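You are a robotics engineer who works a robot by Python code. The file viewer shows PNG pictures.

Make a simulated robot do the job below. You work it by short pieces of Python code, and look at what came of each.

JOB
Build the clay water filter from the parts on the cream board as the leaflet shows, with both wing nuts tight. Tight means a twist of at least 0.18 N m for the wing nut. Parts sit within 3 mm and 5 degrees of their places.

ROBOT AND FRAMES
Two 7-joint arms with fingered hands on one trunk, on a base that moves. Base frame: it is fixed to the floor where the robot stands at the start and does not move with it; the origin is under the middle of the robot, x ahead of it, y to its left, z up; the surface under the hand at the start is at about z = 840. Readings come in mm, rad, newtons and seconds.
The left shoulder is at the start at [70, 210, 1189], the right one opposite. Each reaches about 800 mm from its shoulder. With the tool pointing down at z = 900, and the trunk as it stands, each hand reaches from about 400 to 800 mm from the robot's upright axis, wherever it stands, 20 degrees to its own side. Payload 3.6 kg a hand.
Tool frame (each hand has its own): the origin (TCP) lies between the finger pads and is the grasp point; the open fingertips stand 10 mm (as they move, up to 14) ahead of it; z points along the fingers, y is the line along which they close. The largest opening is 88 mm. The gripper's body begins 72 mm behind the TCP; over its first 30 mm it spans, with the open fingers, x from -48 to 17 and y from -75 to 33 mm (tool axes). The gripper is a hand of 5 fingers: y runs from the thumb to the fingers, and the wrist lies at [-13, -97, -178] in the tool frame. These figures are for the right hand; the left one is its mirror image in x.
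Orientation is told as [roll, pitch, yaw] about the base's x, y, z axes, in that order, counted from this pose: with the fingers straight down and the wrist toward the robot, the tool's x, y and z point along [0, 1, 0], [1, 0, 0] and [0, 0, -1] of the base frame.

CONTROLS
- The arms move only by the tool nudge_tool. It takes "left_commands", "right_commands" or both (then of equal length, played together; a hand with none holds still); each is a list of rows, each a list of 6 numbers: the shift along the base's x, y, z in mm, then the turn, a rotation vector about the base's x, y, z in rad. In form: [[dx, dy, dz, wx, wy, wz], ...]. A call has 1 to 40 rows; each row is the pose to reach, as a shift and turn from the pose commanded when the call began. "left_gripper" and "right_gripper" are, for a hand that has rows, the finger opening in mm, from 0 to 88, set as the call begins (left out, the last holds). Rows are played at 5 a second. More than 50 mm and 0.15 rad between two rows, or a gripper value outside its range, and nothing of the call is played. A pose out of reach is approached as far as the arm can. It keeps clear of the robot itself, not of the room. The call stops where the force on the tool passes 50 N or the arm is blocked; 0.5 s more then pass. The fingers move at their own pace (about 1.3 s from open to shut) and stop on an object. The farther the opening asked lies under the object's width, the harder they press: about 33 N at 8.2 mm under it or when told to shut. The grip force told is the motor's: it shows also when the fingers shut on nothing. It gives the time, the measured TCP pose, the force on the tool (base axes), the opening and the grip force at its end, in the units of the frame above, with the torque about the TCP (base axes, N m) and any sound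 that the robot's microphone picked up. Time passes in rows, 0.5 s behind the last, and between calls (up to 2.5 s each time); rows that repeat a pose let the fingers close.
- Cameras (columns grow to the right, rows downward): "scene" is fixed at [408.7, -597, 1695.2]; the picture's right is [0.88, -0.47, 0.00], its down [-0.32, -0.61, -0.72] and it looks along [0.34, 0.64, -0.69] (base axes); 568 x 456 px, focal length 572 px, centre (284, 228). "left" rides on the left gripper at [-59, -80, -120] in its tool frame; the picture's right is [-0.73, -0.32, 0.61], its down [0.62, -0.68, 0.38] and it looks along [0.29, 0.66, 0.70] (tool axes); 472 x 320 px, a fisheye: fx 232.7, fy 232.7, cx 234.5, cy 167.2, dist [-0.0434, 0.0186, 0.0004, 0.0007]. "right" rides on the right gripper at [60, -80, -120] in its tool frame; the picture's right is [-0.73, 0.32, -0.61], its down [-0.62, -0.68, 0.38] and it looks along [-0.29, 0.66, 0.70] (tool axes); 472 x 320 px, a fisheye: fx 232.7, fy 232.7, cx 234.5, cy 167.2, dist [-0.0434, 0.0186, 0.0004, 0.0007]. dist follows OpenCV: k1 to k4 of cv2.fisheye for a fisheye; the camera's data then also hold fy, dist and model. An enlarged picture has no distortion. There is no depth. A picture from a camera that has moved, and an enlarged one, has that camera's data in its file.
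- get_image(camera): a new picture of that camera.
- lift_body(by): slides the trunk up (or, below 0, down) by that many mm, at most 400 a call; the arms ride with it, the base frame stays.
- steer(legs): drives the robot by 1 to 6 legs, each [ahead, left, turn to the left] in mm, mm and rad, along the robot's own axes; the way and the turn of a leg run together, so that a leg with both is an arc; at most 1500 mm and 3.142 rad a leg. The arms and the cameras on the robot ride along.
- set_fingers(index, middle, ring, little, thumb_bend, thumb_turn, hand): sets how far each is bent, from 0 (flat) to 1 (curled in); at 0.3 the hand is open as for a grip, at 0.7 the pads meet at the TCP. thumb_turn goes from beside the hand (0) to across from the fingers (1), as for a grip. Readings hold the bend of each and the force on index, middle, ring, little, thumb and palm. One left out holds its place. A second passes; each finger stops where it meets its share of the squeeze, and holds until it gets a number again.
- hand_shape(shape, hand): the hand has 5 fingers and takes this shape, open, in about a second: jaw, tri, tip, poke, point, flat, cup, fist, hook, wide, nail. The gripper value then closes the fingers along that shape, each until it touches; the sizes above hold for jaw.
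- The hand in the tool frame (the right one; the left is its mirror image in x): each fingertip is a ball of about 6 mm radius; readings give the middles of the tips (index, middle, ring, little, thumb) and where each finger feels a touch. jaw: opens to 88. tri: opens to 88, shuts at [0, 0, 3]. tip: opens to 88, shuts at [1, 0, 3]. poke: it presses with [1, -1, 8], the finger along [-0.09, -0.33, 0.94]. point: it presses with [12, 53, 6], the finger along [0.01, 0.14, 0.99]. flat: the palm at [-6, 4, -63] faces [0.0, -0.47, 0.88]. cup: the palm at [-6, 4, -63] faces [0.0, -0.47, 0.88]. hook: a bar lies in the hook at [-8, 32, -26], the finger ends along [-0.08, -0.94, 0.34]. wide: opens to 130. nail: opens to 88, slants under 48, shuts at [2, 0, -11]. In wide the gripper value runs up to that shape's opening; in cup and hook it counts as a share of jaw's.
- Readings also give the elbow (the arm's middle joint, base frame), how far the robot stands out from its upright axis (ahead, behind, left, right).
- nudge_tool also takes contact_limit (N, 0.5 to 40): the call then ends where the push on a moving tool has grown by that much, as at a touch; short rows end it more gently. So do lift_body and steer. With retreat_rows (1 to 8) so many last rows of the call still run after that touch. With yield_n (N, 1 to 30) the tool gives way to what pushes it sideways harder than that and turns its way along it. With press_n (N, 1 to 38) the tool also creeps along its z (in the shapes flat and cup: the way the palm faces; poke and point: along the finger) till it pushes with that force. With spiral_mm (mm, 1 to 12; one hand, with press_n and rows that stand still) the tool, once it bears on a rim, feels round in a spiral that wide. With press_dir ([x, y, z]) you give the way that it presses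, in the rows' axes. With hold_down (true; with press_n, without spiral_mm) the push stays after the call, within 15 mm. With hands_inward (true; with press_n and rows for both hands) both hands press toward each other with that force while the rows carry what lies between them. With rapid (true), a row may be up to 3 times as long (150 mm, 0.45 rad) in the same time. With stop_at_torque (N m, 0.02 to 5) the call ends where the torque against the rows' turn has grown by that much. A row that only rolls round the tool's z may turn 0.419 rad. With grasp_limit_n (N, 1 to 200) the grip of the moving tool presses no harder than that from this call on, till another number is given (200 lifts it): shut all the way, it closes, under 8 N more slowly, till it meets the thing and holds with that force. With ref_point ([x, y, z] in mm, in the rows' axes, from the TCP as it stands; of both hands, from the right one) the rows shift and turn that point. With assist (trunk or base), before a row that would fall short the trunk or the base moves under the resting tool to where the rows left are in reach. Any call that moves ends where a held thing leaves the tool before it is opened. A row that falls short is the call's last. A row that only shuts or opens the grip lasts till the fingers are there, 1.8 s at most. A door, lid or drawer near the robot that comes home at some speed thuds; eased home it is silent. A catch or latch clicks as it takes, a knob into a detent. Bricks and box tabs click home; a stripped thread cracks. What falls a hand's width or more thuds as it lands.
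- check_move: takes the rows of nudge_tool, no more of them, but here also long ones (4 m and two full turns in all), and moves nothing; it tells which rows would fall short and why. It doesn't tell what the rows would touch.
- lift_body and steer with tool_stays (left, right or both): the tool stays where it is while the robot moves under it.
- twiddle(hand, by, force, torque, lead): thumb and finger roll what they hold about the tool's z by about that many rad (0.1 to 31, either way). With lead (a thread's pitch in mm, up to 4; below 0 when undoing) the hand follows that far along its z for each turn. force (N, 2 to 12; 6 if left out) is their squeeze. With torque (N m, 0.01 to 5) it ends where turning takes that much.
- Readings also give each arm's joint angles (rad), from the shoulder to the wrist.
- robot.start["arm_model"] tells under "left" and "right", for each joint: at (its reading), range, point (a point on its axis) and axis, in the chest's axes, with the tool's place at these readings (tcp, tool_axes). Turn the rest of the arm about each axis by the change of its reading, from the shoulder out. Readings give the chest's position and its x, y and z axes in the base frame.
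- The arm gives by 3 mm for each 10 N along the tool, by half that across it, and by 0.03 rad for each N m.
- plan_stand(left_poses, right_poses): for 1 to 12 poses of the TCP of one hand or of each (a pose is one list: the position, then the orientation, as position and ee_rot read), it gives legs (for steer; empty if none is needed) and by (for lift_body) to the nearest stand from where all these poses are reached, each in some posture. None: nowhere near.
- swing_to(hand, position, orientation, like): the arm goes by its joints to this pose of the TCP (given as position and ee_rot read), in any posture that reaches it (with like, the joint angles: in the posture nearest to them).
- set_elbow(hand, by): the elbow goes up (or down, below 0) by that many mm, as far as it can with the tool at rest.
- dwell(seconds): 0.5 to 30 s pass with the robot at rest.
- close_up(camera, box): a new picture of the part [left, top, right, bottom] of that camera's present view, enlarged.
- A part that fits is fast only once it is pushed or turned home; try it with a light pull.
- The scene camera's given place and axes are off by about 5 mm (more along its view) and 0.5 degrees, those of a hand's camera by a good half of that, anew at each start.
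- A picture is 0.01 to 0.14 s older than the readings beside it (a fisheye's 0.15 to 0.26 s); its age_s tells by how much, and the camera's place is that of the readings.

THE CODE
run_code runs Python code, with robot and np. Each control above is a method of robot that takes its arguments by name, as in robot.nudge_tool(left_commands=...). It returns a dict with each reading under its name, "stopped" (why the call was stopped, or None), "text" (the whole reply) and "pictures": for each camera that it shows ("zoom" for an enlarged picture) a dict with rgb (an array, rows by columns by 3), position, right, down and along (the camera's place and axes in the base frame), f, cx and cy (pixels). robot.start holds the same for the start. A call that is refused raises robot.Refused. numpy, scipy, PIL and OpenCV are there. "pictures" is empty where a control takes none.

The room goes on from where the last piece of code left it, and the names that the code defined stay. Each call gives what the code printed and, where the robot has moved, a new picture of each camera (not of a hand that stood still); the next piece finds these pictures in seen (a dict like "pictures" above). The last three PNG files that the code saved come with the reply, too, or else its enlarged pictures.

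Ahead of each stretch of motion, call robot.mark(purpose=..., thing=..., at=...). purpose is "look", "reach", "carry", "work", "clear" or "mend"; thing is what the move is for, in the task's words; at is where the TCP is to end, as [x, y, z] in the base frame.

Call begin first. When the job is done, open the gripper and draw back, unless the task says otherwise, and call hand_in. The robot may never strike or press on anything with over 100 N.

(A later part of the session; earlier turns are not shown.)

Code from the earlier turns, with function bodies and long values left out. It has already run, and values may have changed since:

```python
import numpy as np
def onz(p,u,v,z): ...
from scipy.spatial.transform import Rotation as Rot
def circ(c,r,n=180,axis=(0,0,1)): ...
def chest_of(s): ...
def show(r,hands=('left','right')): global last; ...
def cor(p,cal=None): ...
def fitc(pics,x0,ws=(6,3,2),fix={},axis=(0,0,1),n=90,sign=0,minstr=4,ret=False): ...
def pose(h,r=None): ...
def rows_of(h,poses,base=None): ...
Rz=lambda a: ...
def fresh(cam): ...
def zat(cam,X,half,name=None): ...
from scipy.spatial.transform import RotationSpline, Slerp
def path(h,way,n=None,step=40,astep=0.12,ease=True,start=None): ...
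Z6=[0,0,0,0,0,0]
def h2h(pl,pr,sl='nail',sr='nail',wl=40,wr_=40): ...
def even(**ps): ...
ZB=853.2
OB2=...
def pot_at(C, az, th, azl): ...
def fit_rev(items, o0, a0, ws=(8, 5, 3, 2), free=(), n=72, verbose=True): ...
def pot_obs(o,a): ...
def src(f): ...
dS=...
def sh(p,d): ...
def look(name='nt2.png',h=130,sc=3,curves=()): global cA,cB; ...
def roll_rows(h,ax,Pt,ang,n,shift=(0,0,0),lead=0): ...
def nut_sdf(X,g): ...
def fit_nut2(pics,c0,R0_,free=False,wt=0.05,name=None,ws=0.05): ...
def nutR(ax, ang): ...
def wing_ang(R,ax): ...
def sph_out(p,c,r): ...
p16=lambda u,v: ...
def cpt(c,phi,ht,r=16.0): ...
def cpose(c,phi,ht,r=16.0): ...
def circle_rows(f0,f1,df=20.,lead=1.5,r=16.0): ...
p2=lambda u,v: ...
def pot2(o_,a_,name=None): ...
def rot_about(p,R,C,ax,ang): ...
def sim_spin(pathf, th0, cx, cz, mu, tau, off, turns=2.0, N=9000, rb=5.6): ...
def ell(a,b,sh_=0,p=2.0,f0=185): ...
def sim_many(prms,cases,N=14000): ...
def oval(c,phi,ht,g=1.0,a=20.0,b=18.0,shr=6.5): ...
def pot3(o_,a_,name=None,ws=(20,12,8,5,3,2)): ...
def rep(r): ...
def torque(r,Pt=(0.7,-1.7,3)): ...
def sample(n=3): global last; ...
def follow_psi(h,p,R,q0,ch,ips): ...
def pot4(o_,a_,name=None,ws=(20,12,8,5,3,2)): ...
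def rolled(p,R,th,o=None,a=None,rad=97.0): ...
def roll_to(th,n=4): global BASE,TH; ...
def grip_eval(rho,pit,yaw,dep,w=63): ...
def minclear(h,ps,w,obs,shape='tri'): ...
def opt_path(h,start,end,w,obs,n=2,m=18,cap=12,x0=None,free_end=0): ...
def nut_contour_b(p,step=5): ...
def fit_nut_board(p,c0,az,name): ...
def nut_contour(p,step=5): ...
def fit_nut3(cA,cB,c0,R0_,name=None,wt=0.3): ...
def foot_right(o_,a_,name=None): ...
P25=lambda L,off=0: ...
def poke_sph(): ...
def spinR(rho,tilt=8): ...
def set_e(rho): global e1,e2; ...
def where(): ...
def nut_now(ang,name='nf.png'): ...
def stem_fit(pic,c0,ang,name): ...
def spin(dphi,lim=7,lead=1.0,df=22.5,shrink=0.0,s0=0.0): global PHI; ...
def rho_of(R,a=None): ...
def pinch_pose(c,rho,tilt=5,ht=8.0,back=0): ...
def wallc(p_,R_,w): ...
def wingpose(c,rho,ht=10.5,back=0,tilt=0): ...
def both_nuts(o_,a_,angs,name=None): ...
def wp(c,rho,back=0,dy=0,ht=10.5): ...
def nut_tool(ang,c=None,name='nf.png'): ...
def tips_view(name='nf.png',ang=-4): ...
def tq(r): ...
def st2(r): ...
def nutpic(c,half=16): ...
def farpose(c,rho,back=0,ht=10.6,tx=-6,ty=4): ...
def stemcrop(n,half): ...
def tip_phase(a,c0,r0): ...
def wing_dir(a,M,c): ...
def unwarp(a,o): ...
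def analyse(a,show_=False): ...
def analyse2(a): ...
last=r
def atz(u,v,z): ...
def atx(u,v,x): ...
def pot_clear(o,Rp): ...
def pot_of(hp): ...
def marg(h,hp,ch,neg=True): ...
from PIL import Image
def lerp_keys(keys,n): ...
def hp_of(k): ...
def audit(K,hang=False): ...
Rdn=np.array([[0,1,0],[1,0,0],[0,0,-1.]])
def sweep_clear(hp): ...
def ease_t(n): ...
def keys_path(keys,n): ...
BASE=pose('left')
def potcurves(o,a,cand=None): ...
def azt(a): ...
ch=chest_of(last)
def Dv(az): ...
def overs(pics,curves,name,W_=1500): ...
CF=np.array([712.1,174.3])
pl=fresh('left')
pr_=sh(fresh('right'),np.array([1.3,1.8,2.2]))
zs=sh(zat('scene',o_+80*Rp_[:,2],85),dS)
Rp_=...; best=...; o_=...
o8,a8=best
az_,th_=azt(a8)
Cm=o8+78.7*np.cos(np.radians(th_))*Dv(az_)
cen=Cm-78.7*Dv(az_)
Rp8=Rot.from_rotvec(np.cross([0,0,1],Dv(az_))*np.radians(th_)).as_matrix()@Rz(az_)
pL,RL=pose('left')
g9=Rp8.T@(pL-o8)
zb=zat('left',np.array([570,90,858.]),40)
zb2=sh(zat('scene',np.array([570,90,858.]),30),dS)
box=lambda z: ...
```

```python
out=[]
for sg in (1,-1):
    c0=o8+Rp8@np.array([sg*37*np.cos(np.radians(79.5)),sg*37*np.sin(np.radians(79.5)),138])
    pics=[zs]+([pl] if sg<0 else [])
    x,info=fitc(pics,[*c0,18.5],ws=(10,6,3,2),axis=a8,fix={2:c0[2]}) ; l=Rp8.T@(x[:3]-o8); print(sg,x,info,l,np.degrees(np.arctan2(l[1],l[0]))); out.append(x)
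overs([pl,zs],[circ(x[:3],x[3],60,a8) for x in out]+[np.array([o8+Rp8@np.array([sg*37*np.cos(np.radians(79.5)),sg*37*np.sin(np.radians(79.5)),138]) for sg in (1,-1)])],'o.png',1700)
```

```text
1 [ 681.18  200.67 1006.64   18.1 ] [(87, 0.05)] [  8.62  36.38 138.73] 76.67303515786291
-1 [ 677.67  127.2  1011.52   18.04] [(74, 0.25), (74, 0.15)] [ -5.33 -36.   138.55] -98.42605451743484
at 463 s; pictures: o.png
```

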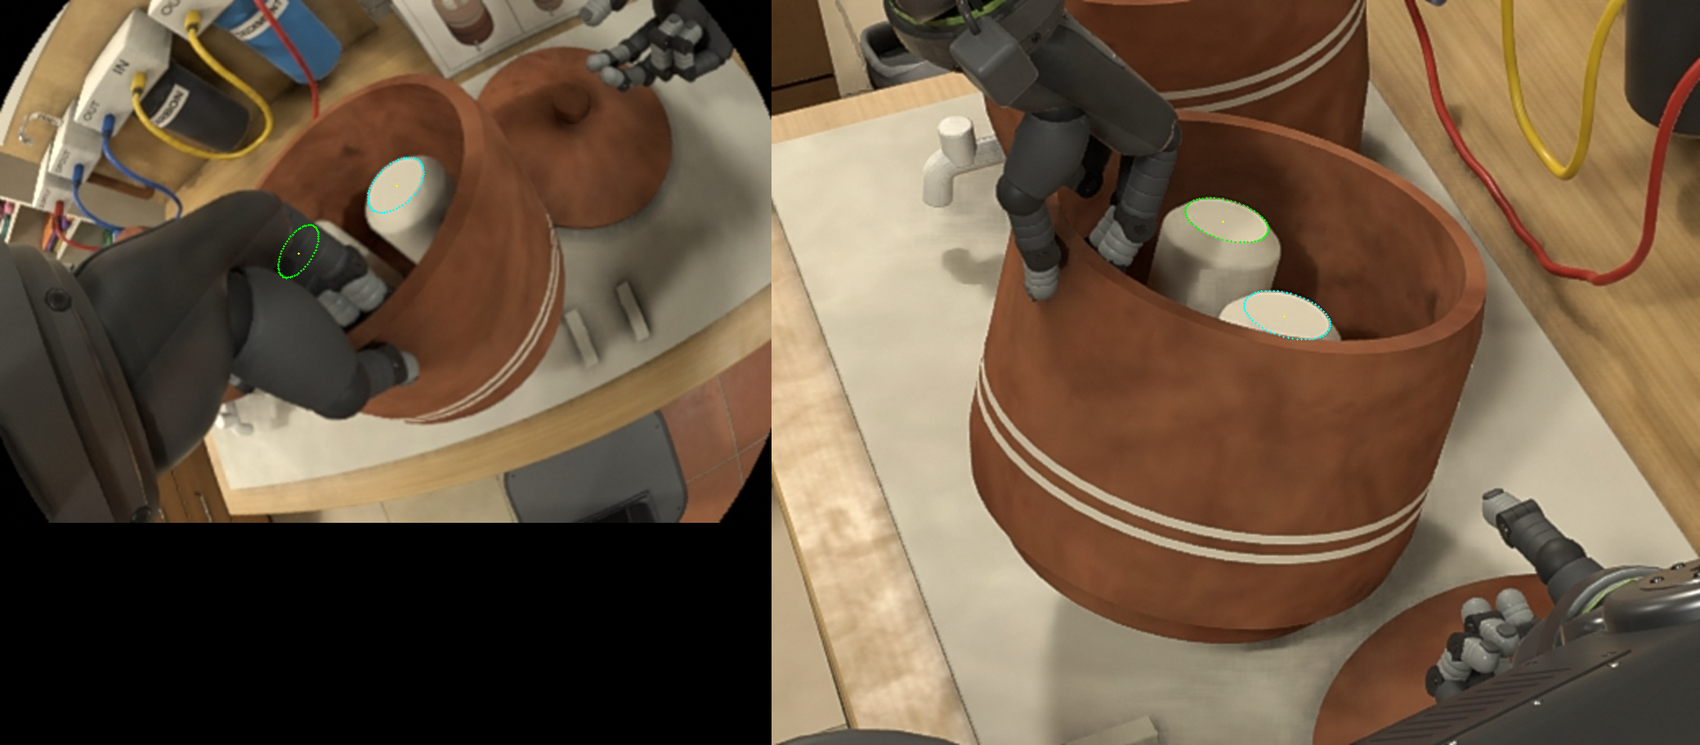

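```python
Cm2=np.array([701.0,166.6]); AZF=7.0
def pot_flat(C,az,th):
    Rp=Rot.from_rotvec(np.cross([0,0,1],Dv(az))*np.radians(th)).as_matrix()@Rz(az)
    return np.array([C[0],C[1],ZB])-Rp@np.array([78.7,0,0]),Rp
oa,Ra_=pot_flat(Cm2,7.5,21.2); g9=Ra_.T@(pL-oa); G9=Ra_.T@RL; print(g9)
dB=BASE[0]-pL; dRB=BASE[1]@RL.T
Rend=Rz(AZF+1.0)@Rdn
ts=ease_t(11); psL=[]
sG=Slerp([0,1],Rot.from_matrix([G9,Rz(-AZF)@Rend]))
for t in ts:
    o,Rp=pot_flat(Cm2,7.5+(AZF-7.5)*t,21.2*(1-t))
    psL.append((o+Rp@g9+dB-min(1,2*t)*np.array([1.2,0.6,0])+t*np.array([0,0,0.3]),dRB@Rp@sG(t).as_matrix()))
oF,RpF=pot_flat(Cm2,AZF,0); print('flat centre',oF,'left end',psL[-1][0]-dB)
gl=oF+RpF@g9; u=(oF-gl); u[2]=0; u/=np.linalg.norm(u); print('grip line az',np.degrees(np.arctan2(u[1],u[0])))
RR=Rz(np.degrees(np.arctan2(u[1],u[0])))@Rdn
pRg=oF+u*91+[0,0,141]; hov=pRg+[0,0,62]
p0,R0_=pose('right'); sl=Slerp([0,1],Rot.from_matrix([R0_,RR]))
way=[(p0+[12,20,50],sl(0.35).as_matrix()),(np.array([722,75,1082.]),sl(0.8).as_matrix()),(hov,RR)]
psR=path('right',way,step=35,astep=0.13); psR+=[psR[-1]]
E=even(left=psL,right=psR); print(len(psR))
obs=dict(OB2); obs['pot']=pot_obs(oF,np.array([0,0,1.])); obs['pot0']=pot_obs(oa,Ra_[:,2])
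print(list(obs)); print(minclear('right',psR,36,obs).round().astype(int))
print('h2h',h2h(E['left'],E['right'],'tri','tri',4,36)); print([round(float(marg('right',hp,ch)),2) for hp in psR])
A_={'left_commands':rows_of('left',E['left'],BASE),'right_commands':rows_of('right',E['right'])}
print(robot.check_move(**A_)['text'])
```

```text
[-92.16  -1.75 140.31]
flat centre [622.89 157.01 853.2 ] left end [530.43 143.45 993.81]
grip line az 8.085035967396536
21
code65:3: RuntimeWarning: invalid value encountered in divide
  z=np.array(z,float);z/=np.linalg.norm(z); y=np.array(yhint,float);y=y-(y@z)*z;y/=np.linalg.norm(y); return np.stack([np.cross(y,z),y,z],1)
['lower', 'lid', 'tap', 'bars', 'back', 'board', 'pot', 'pot0']
code352:23: RuntimeWarning: invalid value encountered in cast
  print(list(obs)); print(minclear('right',psR,36,obs).round().astype(int))
[[                 349                  347                  345                  342                  339                  336                  332
                   327                  322                  316                  308                  300                  289                  276
                   261                  243                  218                  188                  165                  153                  153]
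 [                  55                   64                   74                   82                   90                   97                  103
                   109                  116                  122                  129                  137                  145                  153
                   161                  169                  179                  192                  196                  198                  198]
 [                 453                  455                  455                  453                  450                  447                  444
                   441                  436                  431                  424                  417                  408                  398
                   387                  372                  349                  320                  298                  286                  286]
 [                 158                  167                  175                  183                  191                  198                  205
                   212                  219                  226                  233                  241                  246                  246
                   246                  243                  236                  230                  226                  226                  226]
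 [                 111                  112                  114                  118                  123                  130                  134
                   131                  129                  126                  124                  122                  121                  122
                    72                   74                   78                   83                   86                   88                   88]
 [                 107                  119                  130                  141                  151                  159                  166
                   172                  179                  185                  192                  198                  203                  207
                   210                  211                  208                  201                  196                  193                  193]
 [-9223372036854775808 -9223372036854775808 -9223372036854775808 -9223372036854775808 -9223372036854775808 -9223372036854775808 -9223372036854775808
  -9223372036854775808 -9223372036854775808 -9223372036854775808 -9223372036854775808 -9223372036854775808 -9223372036854775808 -9223372036854775808
  -9223372036854775808 -9223372036854775808 -9223372036854775808 -9223372036854775808 -9223372036854775808 -9223372036854775808 -9223372036854775808]
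 [                  81                   80                   77                   75                   72                   70                   67
                    65                   62                   59                   55                   52                   49                   46
                    44                   43                   47                   52                   55                   54                   54]]
h2h [169, 166, 163, 161, 159, 157, 157, 157, 158, 157, 155, 150, 145, 140, 134, 126, 114, 102, 88, 81, 81]
[0.3, 0.32, 0.33, 0.36, 0.37, 0.39, 0.4, 0.42, 0.44, 0.45, 0.46, 0.46, 0.47, 0.48, 0.49, 0.5, 0.49, 0.48, 0.46, 0.46, 0.46]
every row is in reach
left fingertips at the last pose, as now bent (base frame): [[542.0, 137.0, 987.0], [540.0, 151.0, 985.0], [529.0, 163.0, 1045.0], [526.0, 175.0, 1049.0], [526.0, 142.0, 989.0]]
right fingertips at the last pose, as now bent (base frame): [[735.0, 181.0, 1053.0], [737.0, 168.0, 1053.0], [710.0, 150.0, 1102.0], [710.0, 140.0, 1108.0], [688.0, 168.0, 1053.0]]
at 463 s; pictures: scene
```

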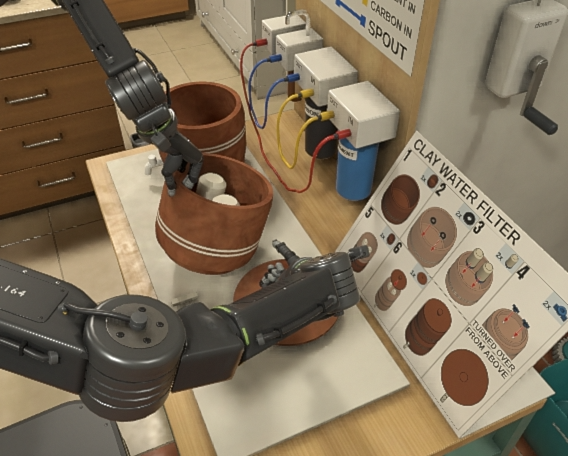

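```python
robot.mark(purpose='carry',thing='upper pot',at=(psL[-1][0]-dB).round().tolist())
r=robot.nudge_tool(**A_); show(r); BASE=E['left'][-1]; BASER=E['right'][-1]
print(r['left_fingertips'],r['left_elbow'],r['right_elbow'],r.get('left_mean force'))
```

```text
t 467.6 stopped: None
left pos [535.9, 144.7, 996.7] rot [-0.002, -0.007, 0.144] F [5.2, 1.8, 7.0] M [0.06, -0.21, 0.06] w 0.1 gf 32.9
   q [1.843, 0.052, -2.204, 2.115, 0.937, -1.34, 2.4] ff [18.2, 18.4, 0.1, 0.1, 32.3, 0.0]
right pos [714.5, 171.5, 1058.3] rot [0.004, 0.001, 0.142] F [-1.4, 0.1, 0.5] M [0.03, -0.02, 0.01] w 35.0 gf 0.2
   q [1.707, 0.286, -1.916, 1.583, 1.031, -1.047, 1.391] ff [0.1, 0.0, 0.1, 0.0, 0.1, 0.0]
TEXT: left joints allow a turn about the tool's z of: [1.92, -1.222] | right joints allow a turn about the tool's z of: [1.222, -1.92]
[[-8.2, 5.2, 4.1], [5.9, 6.5, 6.6], [21.0, -3.5, -55.5], [32.6, -4.9, -59.0], [0.1, -6.6, -0.1]] [504.3, 362.5, 1358.2] [498.4, -109.8, 1319.3] None
at 468 s; pictures: scene, right, left
```

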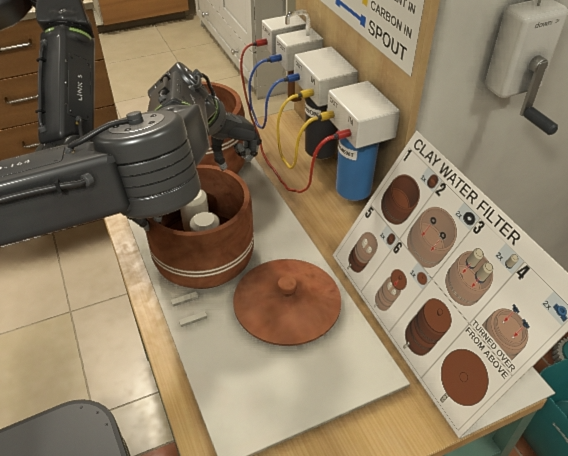

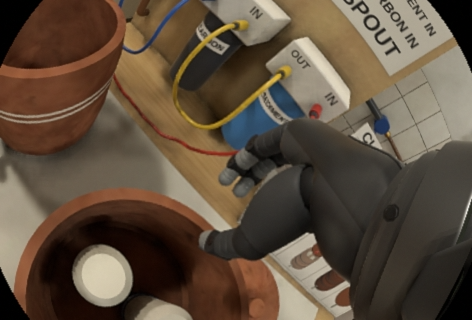

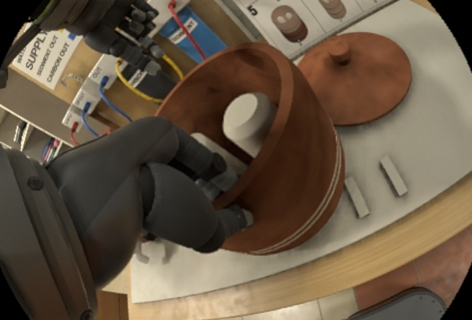

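```python
Zv=np.array([0,0,1.])
pl=fresh('left'); pr_=fresh('right'); zs=sh(zat('scene',oF+80*Zv,75),dS); zs['cam']='scene'
for nm,pics in (('scene',[zs]),('left',[pl]),('right',[pr_])):
    o_,a_,_=fit_rev([[86.4,159.5,pics],[95.4,159.5,pics]]+([[78.7,0,pics],[96.5,20.7,pics]] if nm=='scene' else []),oF,Zv,ws=(8,6,4,2)); print(nm,o_,azt(a_),'rim',o_+159.5*a_)
    for rr in (86.4,95.4):
        print('   ',fitc(pics,[*(oF+159.5*Zv)[:3],rr],ws=(6,4,2),fix={2:ZB+159.5,3:rr}))
overs([pl,zs,pr_],potcurves(oF,Zv),'o.png',1800)
```

```text
rh [[86.4, 159.5], [95.4, 159.5], [78.7, 0.0], [96.5, 20.7]] [(0, 54, 0.07), (1, 47, 0.09), (2, 30, 0.44), (3, 27, 0.85)]
scene [628.53 156.82 853.88] (-51.0, 0.1) rim [ 628.77  156.52 1013.38]
    (array([ 629.03,  157.1 , 1012.7 ,   86.4 ]), [(67, 0.07)])
    (array([ 619.69,  158.05, 1012.7 ,   95.4 ]), [(27, 0.33)])
rh [[86.4, 159.5], [95.4, 159.5]] [(0, 38, 0.44), (1, 38, 0.65)]
left [622.08 149.41 855.36] (108.8, 3.6) rim [ 618.86  158.89 1014.54]
    (array([ 630.88,  157.86, 1012.7 ,   86.4 ]), [(58, 0.16)])
    (array([ 621.05,  157.09, 1012.7 ,   95.4 ]), [(36, 0.43)])
rh [[86.4, 159.5], [95.4, 159.5]] [(0, 37, 0.06), (1, 35, 0.09)]
right [629.38 159.65 851.74] (113.1, 0.2) rim [ 629.18  160.11 1011.24]
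    (array([ 628.7 ,  159.77, 1012.7 ,   86.4 ]), [(47, 0.14)])
    (array([ 621.86,  153.5 , 1012.7 ,   95.4 ]), [(30, 0.47)])
at 468 s; pictures: o.png
```

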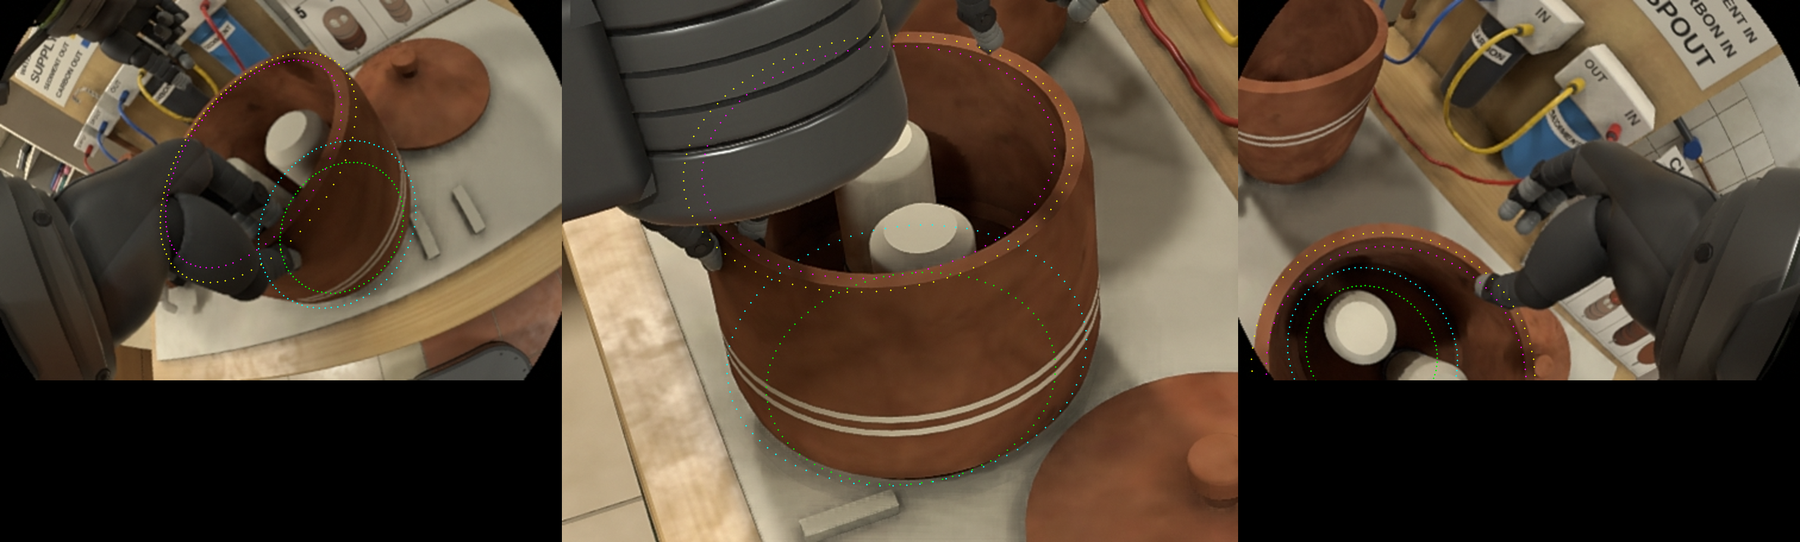

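```python
oU=np.array([629.3,157.6,ZB]); pRm=pose('right')[0]
tgt=np.array([721.0,171.5,996.5]); d=tgt-pRm
rowsR=[[*(d*[min(1,2*t),min(1,2*t),t]),0,0,0] for t in (0.12,0.35,0.6,0.8,0.93,1.0)]
dl=np.array([2.5,0.8,2.0]); rowsL=[[*(dl*t),0,0,0] for t in (0.15,0.35,0.6,0.8,0.93,1.0)]
robot.mark(purpose='reach',thing='upper pot',at=tgt.tolist())
r=robot.nudge_tool(left_commands=[list(map(float,x)) for x in rowsL],right_commands=[list(map(float,x)) for x in rowsR]); show(r)
if r['stopped'] is None and max(r['right_finger forces'])<1.5 and np.linalg.norm(r['right_contact_force'])<4:
    r=robot.nudge_tool(right_commands=[Z6]*2,right_gripper=0,grasp_limit_n=36); show(r)
    print(r['right_fingertips'],r['right_touch'],r['right_bend'])
```

```text
t 469.2 stopped: None
left pos [536.7, 144.5, 996.6] rot [-0.003, -0.006, 0.144] F [1.0, 0.4, 4.6] M [-0.01, -0.19, 0.0] w 0.1 gf 33.0
   q [1.843, 0.049, -2.215, 2.108, 0.937, -1.326, 2.4] ff [16.7, 16.9, 0.1, 0.0, 32.9, 0.0]
right pos [718.7, 170.7, 994.4] rot [0.006, 0.001, 0.142] F [-0.1, -0.5, -0.3] M [0.0, -0.04, 0.01] w 35.0 gf 0.1
   q [1.587, 0.243, -1.977, 1.482, 0.918, -0.956, 1.438] ff [0.1, 0.0, 0.1, 0.0, 0.0, 0.0]
TEXT: left joints allow a turn about the tool's z of: [1.92, -1.396] | right joints allow a turn about the tool's z of: [1.396, -0.698]
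t 471.3 stopped: None
left pos [536.8, 144.5, 996.6] rot [-0.003, -0.006, 0.144] F [1.0, 0.7, 4.0] M [0.07, -0.17, 0.02] w 0.1 gf 32.7
   q [1.843, 0.049, -2.215, 2.108, 0.937, -1.326, 2.4] ff [16.8, 16.9, 0.1, 0.0, 32.9, 0.0]
right pos [718.3, 170.4, 994.2] rot [0.006, -0.001, 0.14] F [-1.6, -0.7, 0.1] M [-0.02, -0.03, -0.05] w 0.5 gf 33.3
   q [1.587, 0.244, -1.979, 1.484, 0.915, -0.958, 1.442] ff [18.3, 13.9, 0.0, 0.0, 33.8, 0.0]
TEXT: right joints allow a turn about the tool's z of: [1.396, -0.698]
[[6.8, 8.0, 3.8], [-7.2, 8.2, 1.3], [-20.5, -7.7, -49.5], [-30.9, -5.7, -56.1], [0.0, -7.2, 2.9]] [[7.8, 6.3, 3.8], [-6.9, 4.4, 2.3], None, None, [0.6, -4.1, 3.5]] [0.67, 0.69, 0.98, 0.99, 0.7, 1.0]
at 471 s; pictures: scene, right
```

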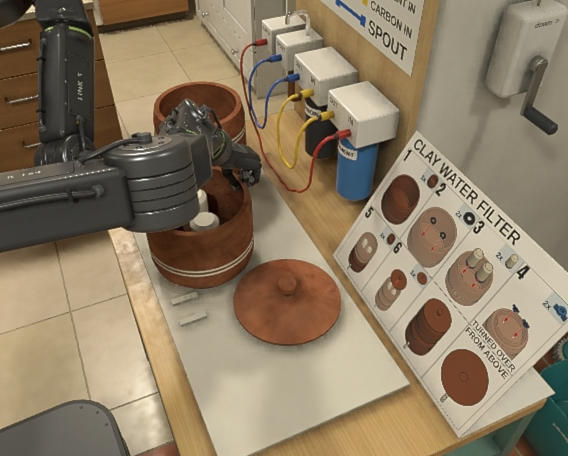

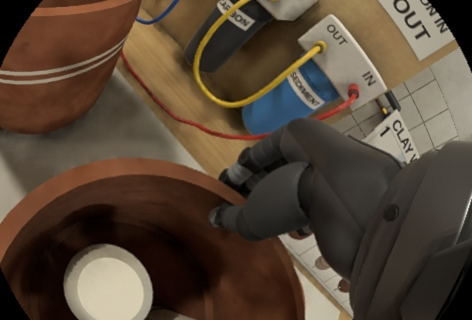

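```python
ch=chest_of(last); print(last['robot x, y, heading'],ch[0],last['trunk travel left (down, up)'],last['stands out'])
pLn,RLn=pose('left'); pRn,RRn=pose('right')
LC=np.array([739.2,431.1,1022.7]); dT=LC-[0,0,20.7]-oU; print(dT)
def chs(dy,dz,dx=0): return ch[0]+[dx,dy,dz],ch[1]
for dz in (0,50,110):
    print('lift',dz,'start hover: L %.2f R %.2f'%(marg('left',(pLn+[40,0,185],RLn),chs(0,dz)),marg('right',(pRn+[40,0,185],RRn),chs(0,dz))), 'straight up: L %.2f R %.2f'%(marg('left',(pLn+[0,0,185],RLn),chs(0,dz)),marg('right',(pRn+[0,0,185],RRn),chs(0,dz))))
    for dy in (200,240,273,310,350):
        print('   dy',dy,' '.join('L %.2f R %.2f |'%(marg('left',(pLn+dT+[0,0,e],RLn),chs(dy,dz)),marg('right',(pRn+dT+[0,0,e],RRn),chs(dy,dz))) for e in (70,36,0)))
sc=cor(fresh('scene'))
for nm,uv in (('shoe',(137,140)),('drawer foot L',(0,215)),('drawer foot R',(88,190)),('base corner',(110,408))):
    print(nm,onz(sc,*uv,0 if nm!='base corner' else 250).round())
```

```text
[129.3, 158.6, -0.004] [ 132.8  159.9 1292.1] [-826.0, 114.0] [634.0, 267.0, 278.0, 331.0]
[109.9 273.5 148.8]
lift 0 start hover: L 0.38 R 0.48 straight up: L 0.36 R 0.47
   dy 200 L 0.34 R -1.00 | L 0.33 R -1.00 | L 0.35 R 0.11 |
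   dy 240 L 0.34 R 0.28 | L 0.35 R 0.32 | L 0.34 R 0.34 |
   dy 273 L 0.35 R 0.39 | L 0.36 R 0.42 | L 0.34 R 0.44 |
   dy 310 L 0.38 R 0.46 | L 0.35 R 0.50 | L 0.37 R 0.51 |
   dy 350 L 0.30 R 0.48 | L 0.31 R 0.50 | L 0.29 R 0.54 |
lift 50 start hover: L 0.34 R 0.50 straight up: L 0.33 R 0.45
   dy 200 L 0.34 R 0.09 | L 0.33 R 0.12 | L 0.30 R 0.12 |
   dy 240 L 0.36 R 0.33 | L 0.33 R 0.34 | L 0.33 R 0.34 |
   dy 273 L 0.35 R 0.42 | L 0.35 R 0.44 | L 0.33 R 0.45 |
   dy 310 L 0.36 R 0.52 | L 0.36 R 0.53 | L 0.35 R 0.54 |
   dy 350 L 0.30 R 0.51 | L 0.29 R 0.56 | L 0.29 R 0.56 |
lift 110 start hover: L 0.30 R 0.51 straight up: L 0.30 R 0.47
   dy 200 L 0.31 R 0.12 | L 0.31 R 0.09 | L 0.32 R -1.00 |
   dy 240 L 0.33 R 0.34 | L 0.33 R 0.33 | L 0.30 R 0.31 |
   dy 273 L 0.34 R 0.45 | L 0.32 R 0.45 | L 0.33 R 0.44 |
   dy 310 L 0.34 R 0.54 | L 0.34 R 0.54 | L 0.32 R 0.55 |
   dy 350 L 0.30 R 0.55 | L 0.28 R 0.60 | L 0.28 R 0.61 |
shoe [ 851. 1833.    0.]
drawer foot L [ 161. 1572.    0.]
drawer foot R [ 539. 1562.    0.]
base corner [348. 305. 250.]
at 471 s; pictures: none, as the robot has not moved
```

```python
pp=path('left',[(np.array([1,0,30.]),np.eye(3)),(np.array([35,0,115.]),np.eye(3)),(np.array([109,0,195.]),np.eye(3))],step=20,start=(np.zeros(3),np.eye(3)))
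dd=[np.array([0,0,3.]),np.array([0,0,8.])]+[p for p,_ in pp if p[2]>13]; dd+=[dd[-1]]
rowsR=[[*map(float,d),0,0,0] for d in dd]; rowsL=[[*map(float,d+[0,0,1.2]),0,0,0] for d in dd]
print(np.round(dd).tolist())
c=robot.check_move(left_commands=rowsL,right_commands=rowsR); print(c['text'].split('\n')[0])
if 'every row is in reach' in c['text']:
    robot.mark(purpose='carry',thing='upper pot',at=(pRn+dd[-1]).round().tolist())
    r=robot.nudge_tool(left_commands=rowsL,right_commands=rowsR); show(r); print(r['left_fingertips'],r['right_fingertips'],r['left_elbow'],r['right_elbow'],r['chest position'],r['stands out'])
```

```text
[[0.0, 0.0, 3.0], [0.0, 0.0, 8.0], [1.0, 0.0, 29.0], [4.0, 0.0, 47.0], [9.0, 0.0, 64.0], [16.0, 0.0, 81.0], [25.0, 0.0, 97.0], [34.0, 0.0, 113.0], [44.0, 0.0, 129.0], [55.0, 0.0, 144.0], [67.0, 0.0, 158.0], [80.0, 0.0, 171.0], [94.0, 0.0, 183.0], [104.0, 0.0, 191.0], [109.0, 0.0, 195.0], [109.0, 0.0, 195.0]]
every row is in reach
t 475.0 stopped: None
left pos [646.2, 146.0, 1189.7] rot [-0.001, -0.002, 0.142] F [3.1, 0.3, -7.7] M [0.08, -0.18, -0.04] w 0.1 gf 33.1
   q [2.201, 0.215, -2.012, 1.806, 1.445, -1.229, 1.738] ff [16.7, 17.0, 0.1, 0.1, 30.5, 0.1]
right pos [829.6, 173.2, 1188.8] rot [0.0, 0.001, 0.143] F [-2.7, -0.4, -9.8] M [0.0, 0.03, -0.02] w 0.0 gf 33.1
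   q [1.784, 0.049, -1.721, 0.838, 1.408, -1.098, 0.726] ff [16.1, 13.1, 0.1, 0.0, 32.5, 0.0]
TEXT: left joints allow a turn about the tool's z of: [1.92, -0.175] | right joints allow a turn about the tool's z of: [0.175, -0.698]
[[-7.3, 5.1, 3.6], [7.0, 5.1, 6.1], [21.0, -3.5, -55.5], [32.6, -4.9, -59.0], [-0.4, -7.2, 1.0]] [[6.8, 8.0, 3.8], [-7.2, 8.2, 1.3], [-20.6, -5.7, -54.1], [-31.8, -5.2, -59.7], [0.0, -7.2, 2.9]] [454.9, 410.1, 1458.5] [499.7, -38.3, 1352.8] [137.2, 160.6, 1290.7] [745.0, 267.0, 312.0, 270.0]
at 475 s; pictures: scene, right, left
```

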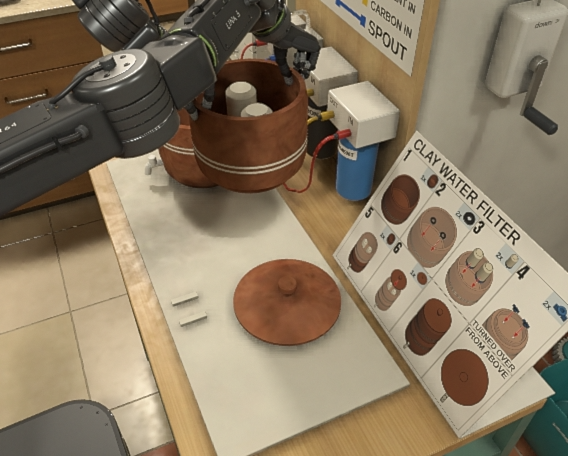

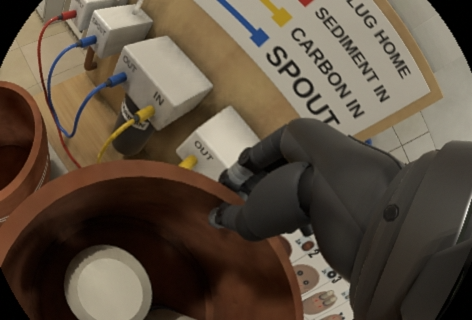

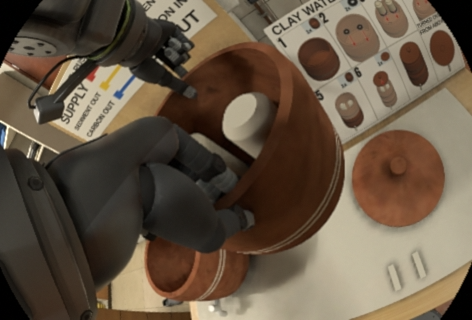

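```python
def upper_fit(o0,half=75,nm='o.png',hands=True):
    zs=sh(zat('scene',o0+70*Zv,half),dS); zs['cam']='scene'
    o_,a_,_=fit_rev([[86.4,159.5,[zs]],[95.4,159.5,[zs]],[96.5,20.7,[zs]]],o0,Zv,ws=(8,6,4,2)); print('scene',o_,azt(a_),'rim',o_+159.5*a_)
    return o_,a_,zs
oP=oU+(pose('left')[0]-pLn+pose('right')[0]-pRn)/2; print('pred',oP)
o_,a_,zs=upper_fit(oP)
pl=fresh('left'); pr_=fresh('right')
for nm,p_ in (('left',pl),('right',pr_)):
    o2,a2,_=fit_rev([[86.4,159.5,[p_]],[95.4,159.5,[p_]]],oP,Zv,ws=(6,4,2)); print(nm,o2,azt(a2),'rim',o2+159.5*a2)
print('lower in left cam',fit_rev([[82.4,0,[pl]],[92.0,0,[pl]]],LC,Zv,ws=(5,3,2),free=[(1,0)])[:2])
overs([pl,zs,pr_],potcurves(o_,a_)+[circ(LC,82.4,90)],'o.png',1800)
```

```text
pred [ 739.65  159.75 1047.05]
rh [[86.4, 159.5], [95.4, 159.5], [96.5, 20.7]] [(0, 52, 0.18), (1, 43, 0.28), (2, 31, 0.22)]
scene [ 743.59  164.58 1041.95] (-172.4, 0.5) rim [ 742.31  164.41 1201.45]
rh [[86.4, 159.5], [95.4, 159.5]] [(0, 39, 0.16), (1, 42, 0.14)]
left [ 744.28  158.37 1046.11] (141.7, 1.0) rim [ 742.02  160.15 1205.58]
rh [[86.4, 159.5], [95.4, 159.5]] [(0, 28, 0.04), (1, 24, 0.04)]
right [ 740.68  158.51 1045.49] (137.2, 0.5) rim [ 739.61  159.5  1204.98]
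rh [[82.4, 0.0], [93.1, 0.0]] [(0, 39, 0.19), (1, 37, 0.52)]
lower in left cam (array([ 737.93,  407.51, 1042.09]), array([0.  , 0.04, 1.  ]))
at 475 s; pictures: o.png
```

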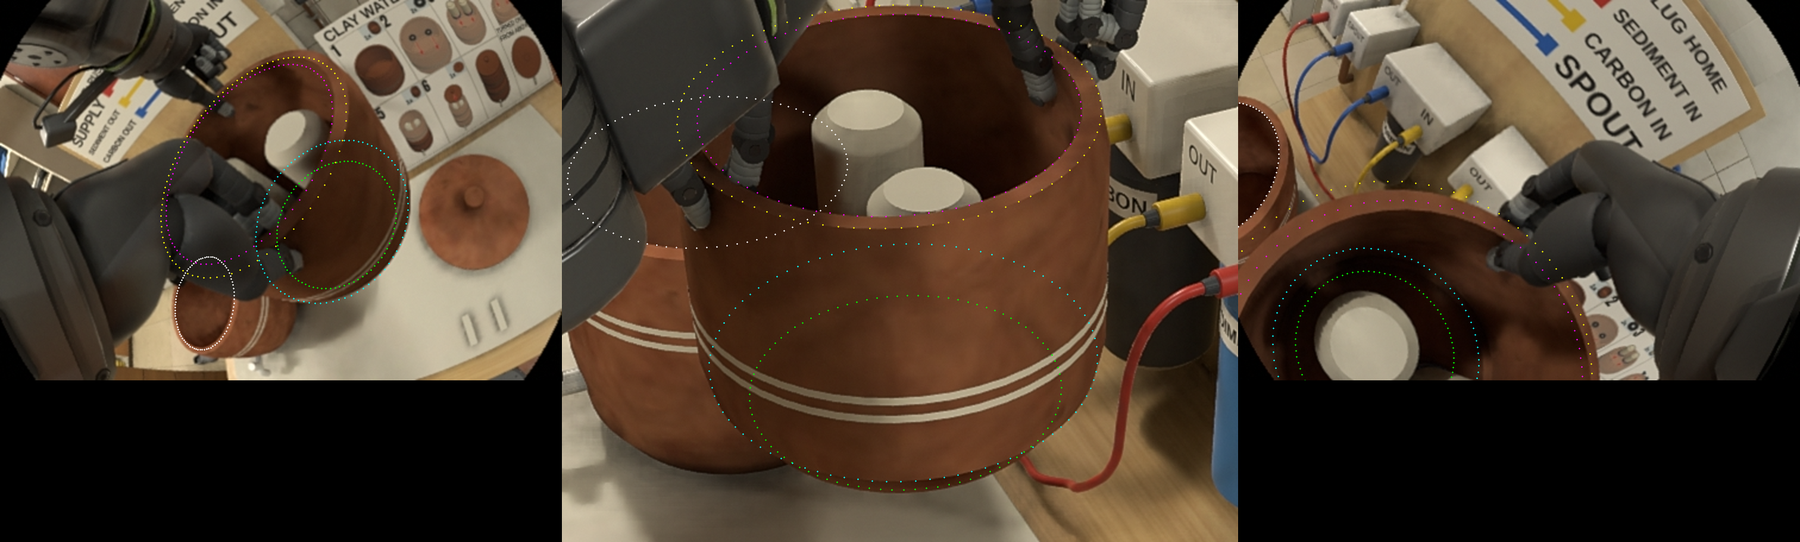

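```python
pL1,pR1=pose('left')[0],pose('right')[0]; oP1=np.array([740.5,160.0,1046.0])
robot.mark(purpose='carry',thing='upper pot',at=(pR1+[-1,271,0]).round().tolist())
r=robot.steer(legs=[[-2,271,0]]); show(r); print(r['robot x, y, heading'],r['chest position'],r['left_fingertips'],r['right_fingertips'])
oP=oP1+(pose('left')[0]-pL1+pose('right')[0]-pR1)/2; print('pred',oP)
```

```text
t 477.9 stopped: None
left pos [644.8, 418.3, 1190.0] rot [-0.001, -0.002, 0.142] F [2.0, -0.6, -7.6] M [0.02, -0.18, -0.04] w 0.1 gf 32.8
   q [2.199, 0.215, -2.012, 1.805, 1.445, -1.229, 1.738] ff [16.5, 16.7, 0.1, 0.0, 30.7, 0.0]
right pos [829.8, 445.4, 1191.2] rot [0.0, 0.001, 0.141] F [-2.6, 0.0, -9.7] M [0.02, -0.01, -0.02] w 0.0 gf 32.7
   q [1.784, 0.049, -1.723, 0.838, 1.407, -1.096, 0.726] ff [15.7, 13.4, 0.0, 0.0, 31.6, 0.0]
[128.4, 431.5, -0.002] [136.6, 433.0, 1290.8] [[-7.3, 5.1, 3.6], [7.0, 5.1, 6.1], [21.0, -3.5, -55.5], [32.6, -4.9, -59.0], [-0.4, -7.2, 1.0]] [[6.8, 8.0, 3.8], [-8.1, 7.3, 3.0], [-21.4, -4.7, -55.3], [-31.8, -5.2, -59.7], [0.0, -7.2, 2.9]]
pred [ 739.9   432.25 1047.35]
at 478 s; pictures: scene, right, left
```

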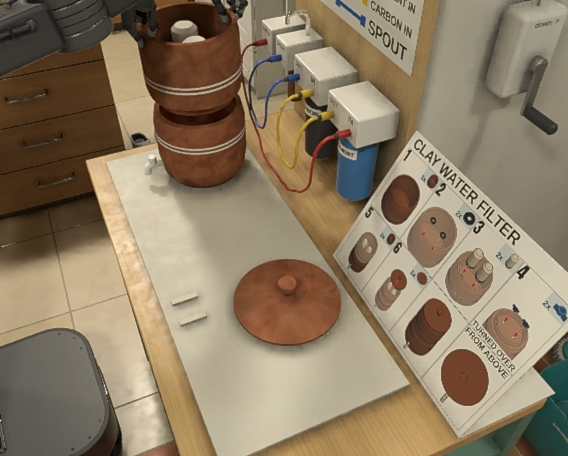

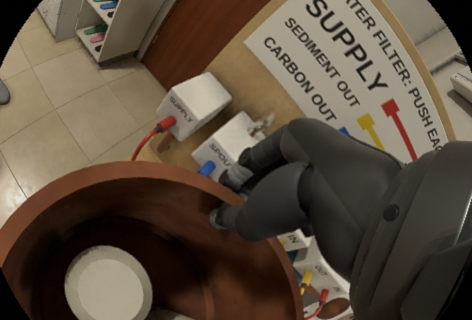

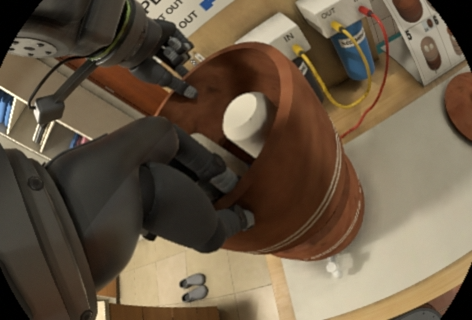

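```python
zs=sh(zat('scene',np.array([739,431,1040.]),42),dS); zs['cam']='scene'
zw=sh(zat('scene',np.array([739,431,1050.]),95),dS); zw['cam']='scene'
zl=zat('left',np.array([700,350,1020.]),75); zl['cam']='left'
overs([zs,zl],[circ(oP,78.7,120),circ(oP+20.7*Zv,96.5,120),circ(LC,82.4,120),circ(LC,93,120)],'o.png',1800)
Image.fromarray(zs['rgb']).resize((1136,912),Image.LANCZOS).save('a.png')
```

```text
at 478 s; pictures: o.png, a.png
```

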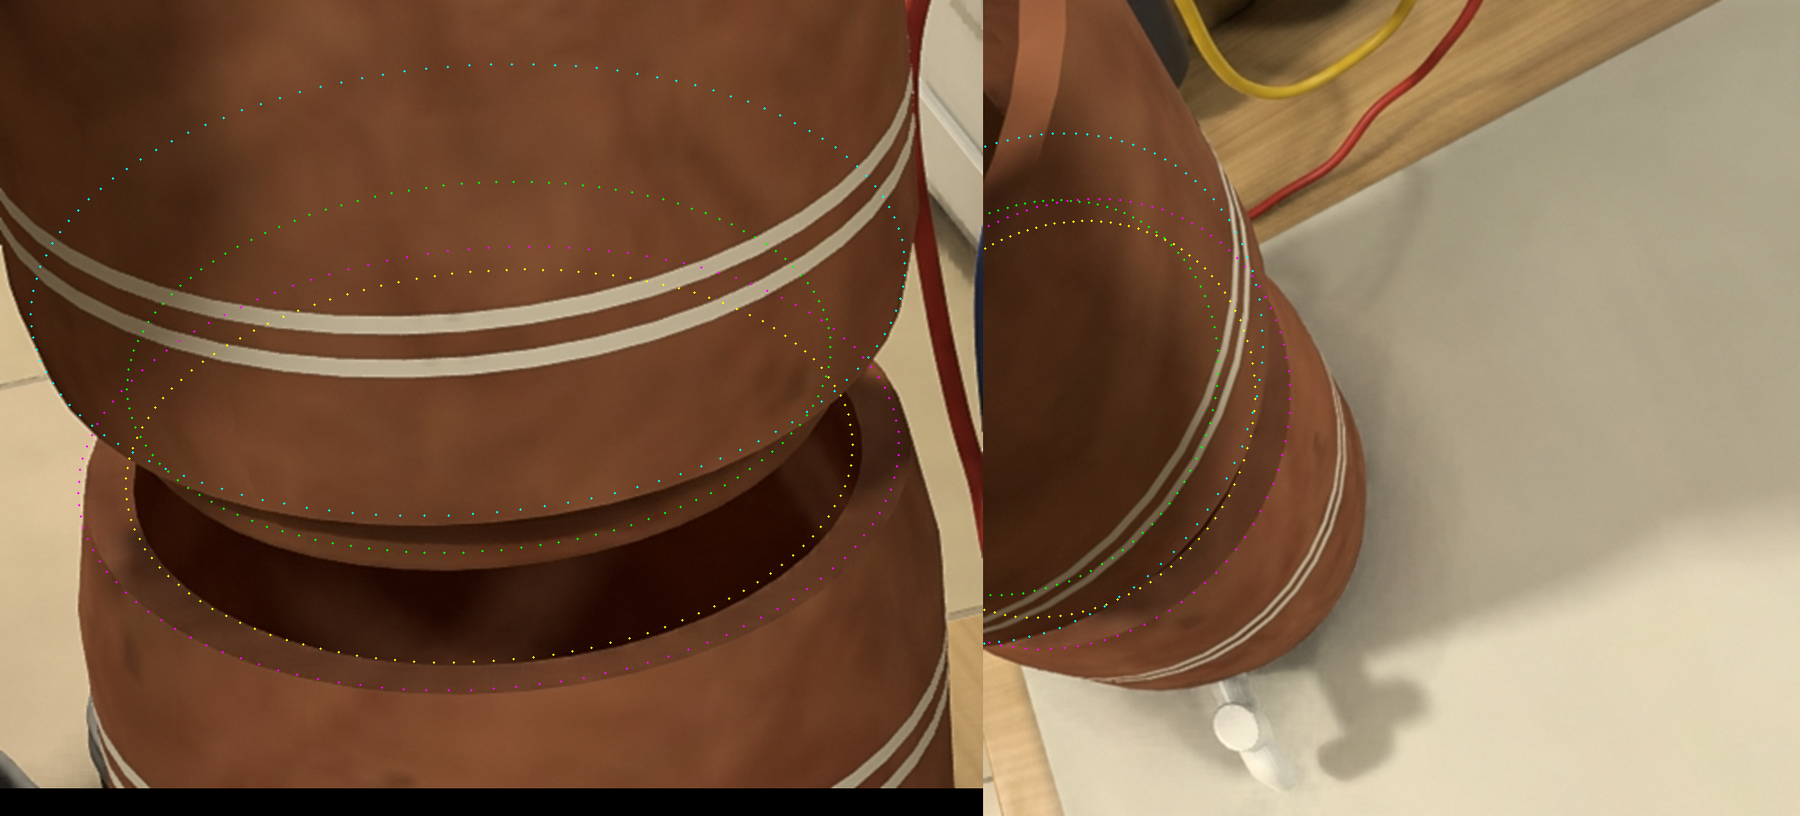

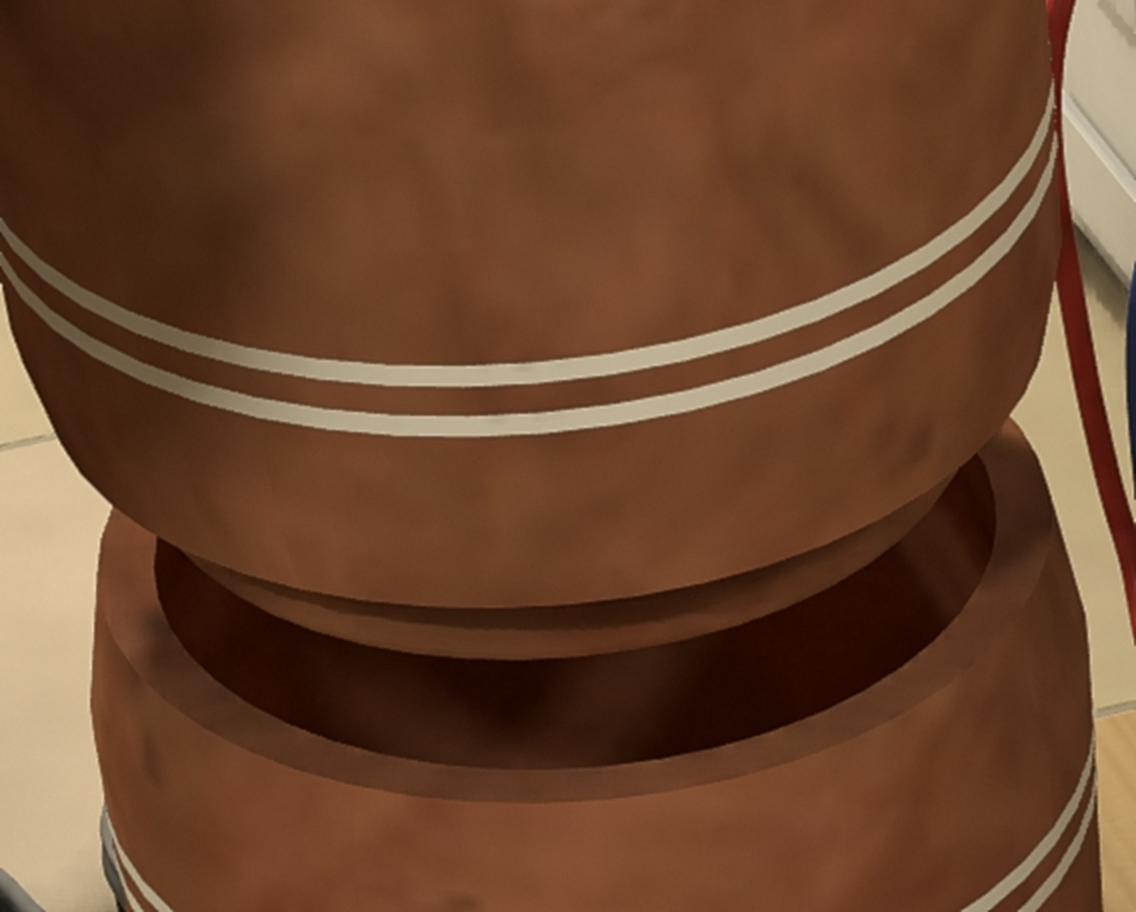

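```python
zl2=zat('left',np.array([675,375,1040.]),42); zl2['cam']='left'
a=np.asarray(zl2['rgb']).astype(float); b=np.clip((a/255)**0.6*330-40,0,255).astype(np.uint8)
q=dict(zl2); q['rgb']=b; q.pop('_g',None)
overs([q],[circ(oP+20.7*Zv,96.5,120),circ(LC,82.4,120),circ(LC,93,120)],'o.png',1100)
for r_,z_,o0 in ((82.4,1022.7,LC),(93,1022.7,LC)):
    print('lower',fitc([zs],[o0[0]+1.5,o0[1]-1,z_,r_],ws=(6,4,2),fix={2:z_},n=180))
for r_,h_ in ((96.5,20.7),(78.7,0)):
    for z_ in (1046,):
        print('upper',h_,fitc([zs],[739,428,z_+h_,r_],ws=(6,4,2),fix={2:z_+h_,3:r_},n=180),fitc([zs],[739,428,z_+h_,r_],ws=(6,4,2),fix={2:z_+h_},n=180))
print(fit_rev([[86.4,159.5,[zw]],[95.4,159.5,[zw]],[96.5,20.7,[zw,zs]],[78.7,0,[zw,zs]]],np.array([739,429,1046.]),Zv,ws=(6,4,2),n=144)[:2])
```

```text
lower (array([ 740.63,  429.27, 1022.7 ,   82.52]), [(107, 0.04)])
lower (array([ 740.59,  429.21, 1022.7 ,   93.48]), [(101, 0.07)])
upper 20.7 (array([ 739.22,  430.89, 1066.7 ,   96.5 ]), [(83, 0.08)]) (array([ 739.26,  430.11, 1066.7 ,   95.87]), [(86, 0.14)])
upper 0 (array([ 738.59,  427.74, 1046.  ,   78.7 ]), [(76, 0.07)]) (array([ 738.81,  428.32, 1046.  ,   79.19]), [(77, 0.08)])
rh [[86.4, 159.5], [95.4, 159.5], [96.5, 20.7], [78.7, 0.0]] [(0, 124, 0.08), (1, 93, 0.18), (2, 58, 1.51), (2, 13, 0.33), (3, 69, 0.15), (3, 61, 0.12)]
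(array([ 739.13,  427.79, 1045.6 ]), array([-0.01,  0.01,  1.  ]))
at 478 s; pictures: o.png
```

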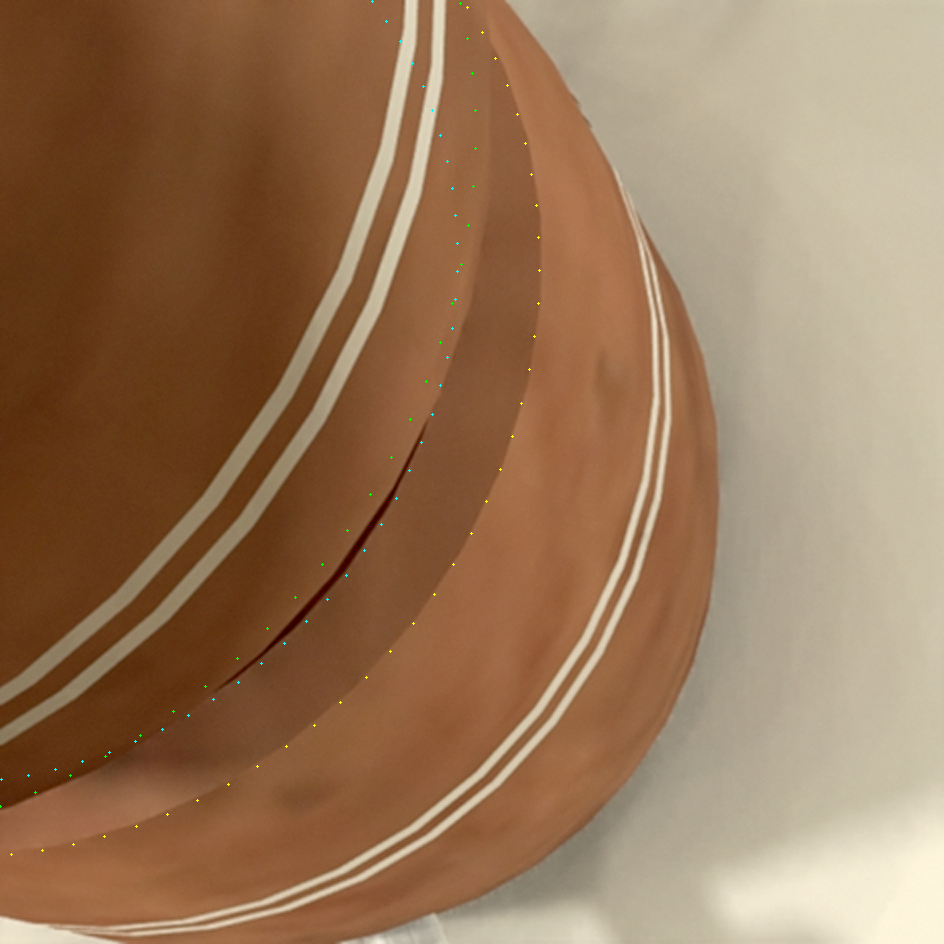

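```python
dd=[np.array([1.0*min(1,2*t),0.6*min(1,2*t),-38*t]) for t in (0.15,0.35,0.52,0.66,0.79,0.9,1.0)]
rows=[[*map(float,d),0,0,0] for d in dd]
pL2,pR2=pose('left')[0],pose('right')[0]
robot.mark(purpose='carry',thing='upper pot',at=(pR2+dd[-1]).round().tolist())
r=robot.nudge_tool(left_commands=rows,right_commands=rows,contact_limit=6); show(r)
oP2=np.array([739,429,1046.])+(pose('left')[0]-pL2+pose('right')[0]-pR2)/2; print(oP2)
zs=sh(zat('scene',np.array([739,431,1020.]),44),dS); zs['cam']='scene'
Image.fromarray(zs['rgb']).resize((1136,912),Image.LANCZOS).save('a.png')
```

```text
t 480.1 stopped: None
left pos [647.5, 419.4, 1151.8] rot [-0.001, -0.002, 0.142] F [2.9, -0.3, -8.3] M [0.02, -0.19, 0.0] w 0.1 gf 32.6
   q [2.133, 0.199, -2.053, 1.826, 1.356, -1.201, 1.812] ff [16.1, 16.9, 0.0, 0.0, 30.7, 0.0]
right pos [830.6, 445.4, 1151.2] rot [0.0, 0.001, 0.141] F [-2.2, 0.0, -10.4] M [0.01, -0.02, -0.01] w 0.0 gf 32.9
   q [1.723, 0.058, -1.74, 0.866, 1.353, -1.045, 0.771] ff [15.7, 13.5, 0.1, 0.1, 31.5, 0.0]
TEXT: left joints allow a turn about the tool's z of: [1.92, -0.349] | right joints allow a turn about the tool's z of: [0.349, -0.698]
[ 740.75  429.55 1006.9 ]
at 480 s; pictures: scene, right, left, a.png
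```

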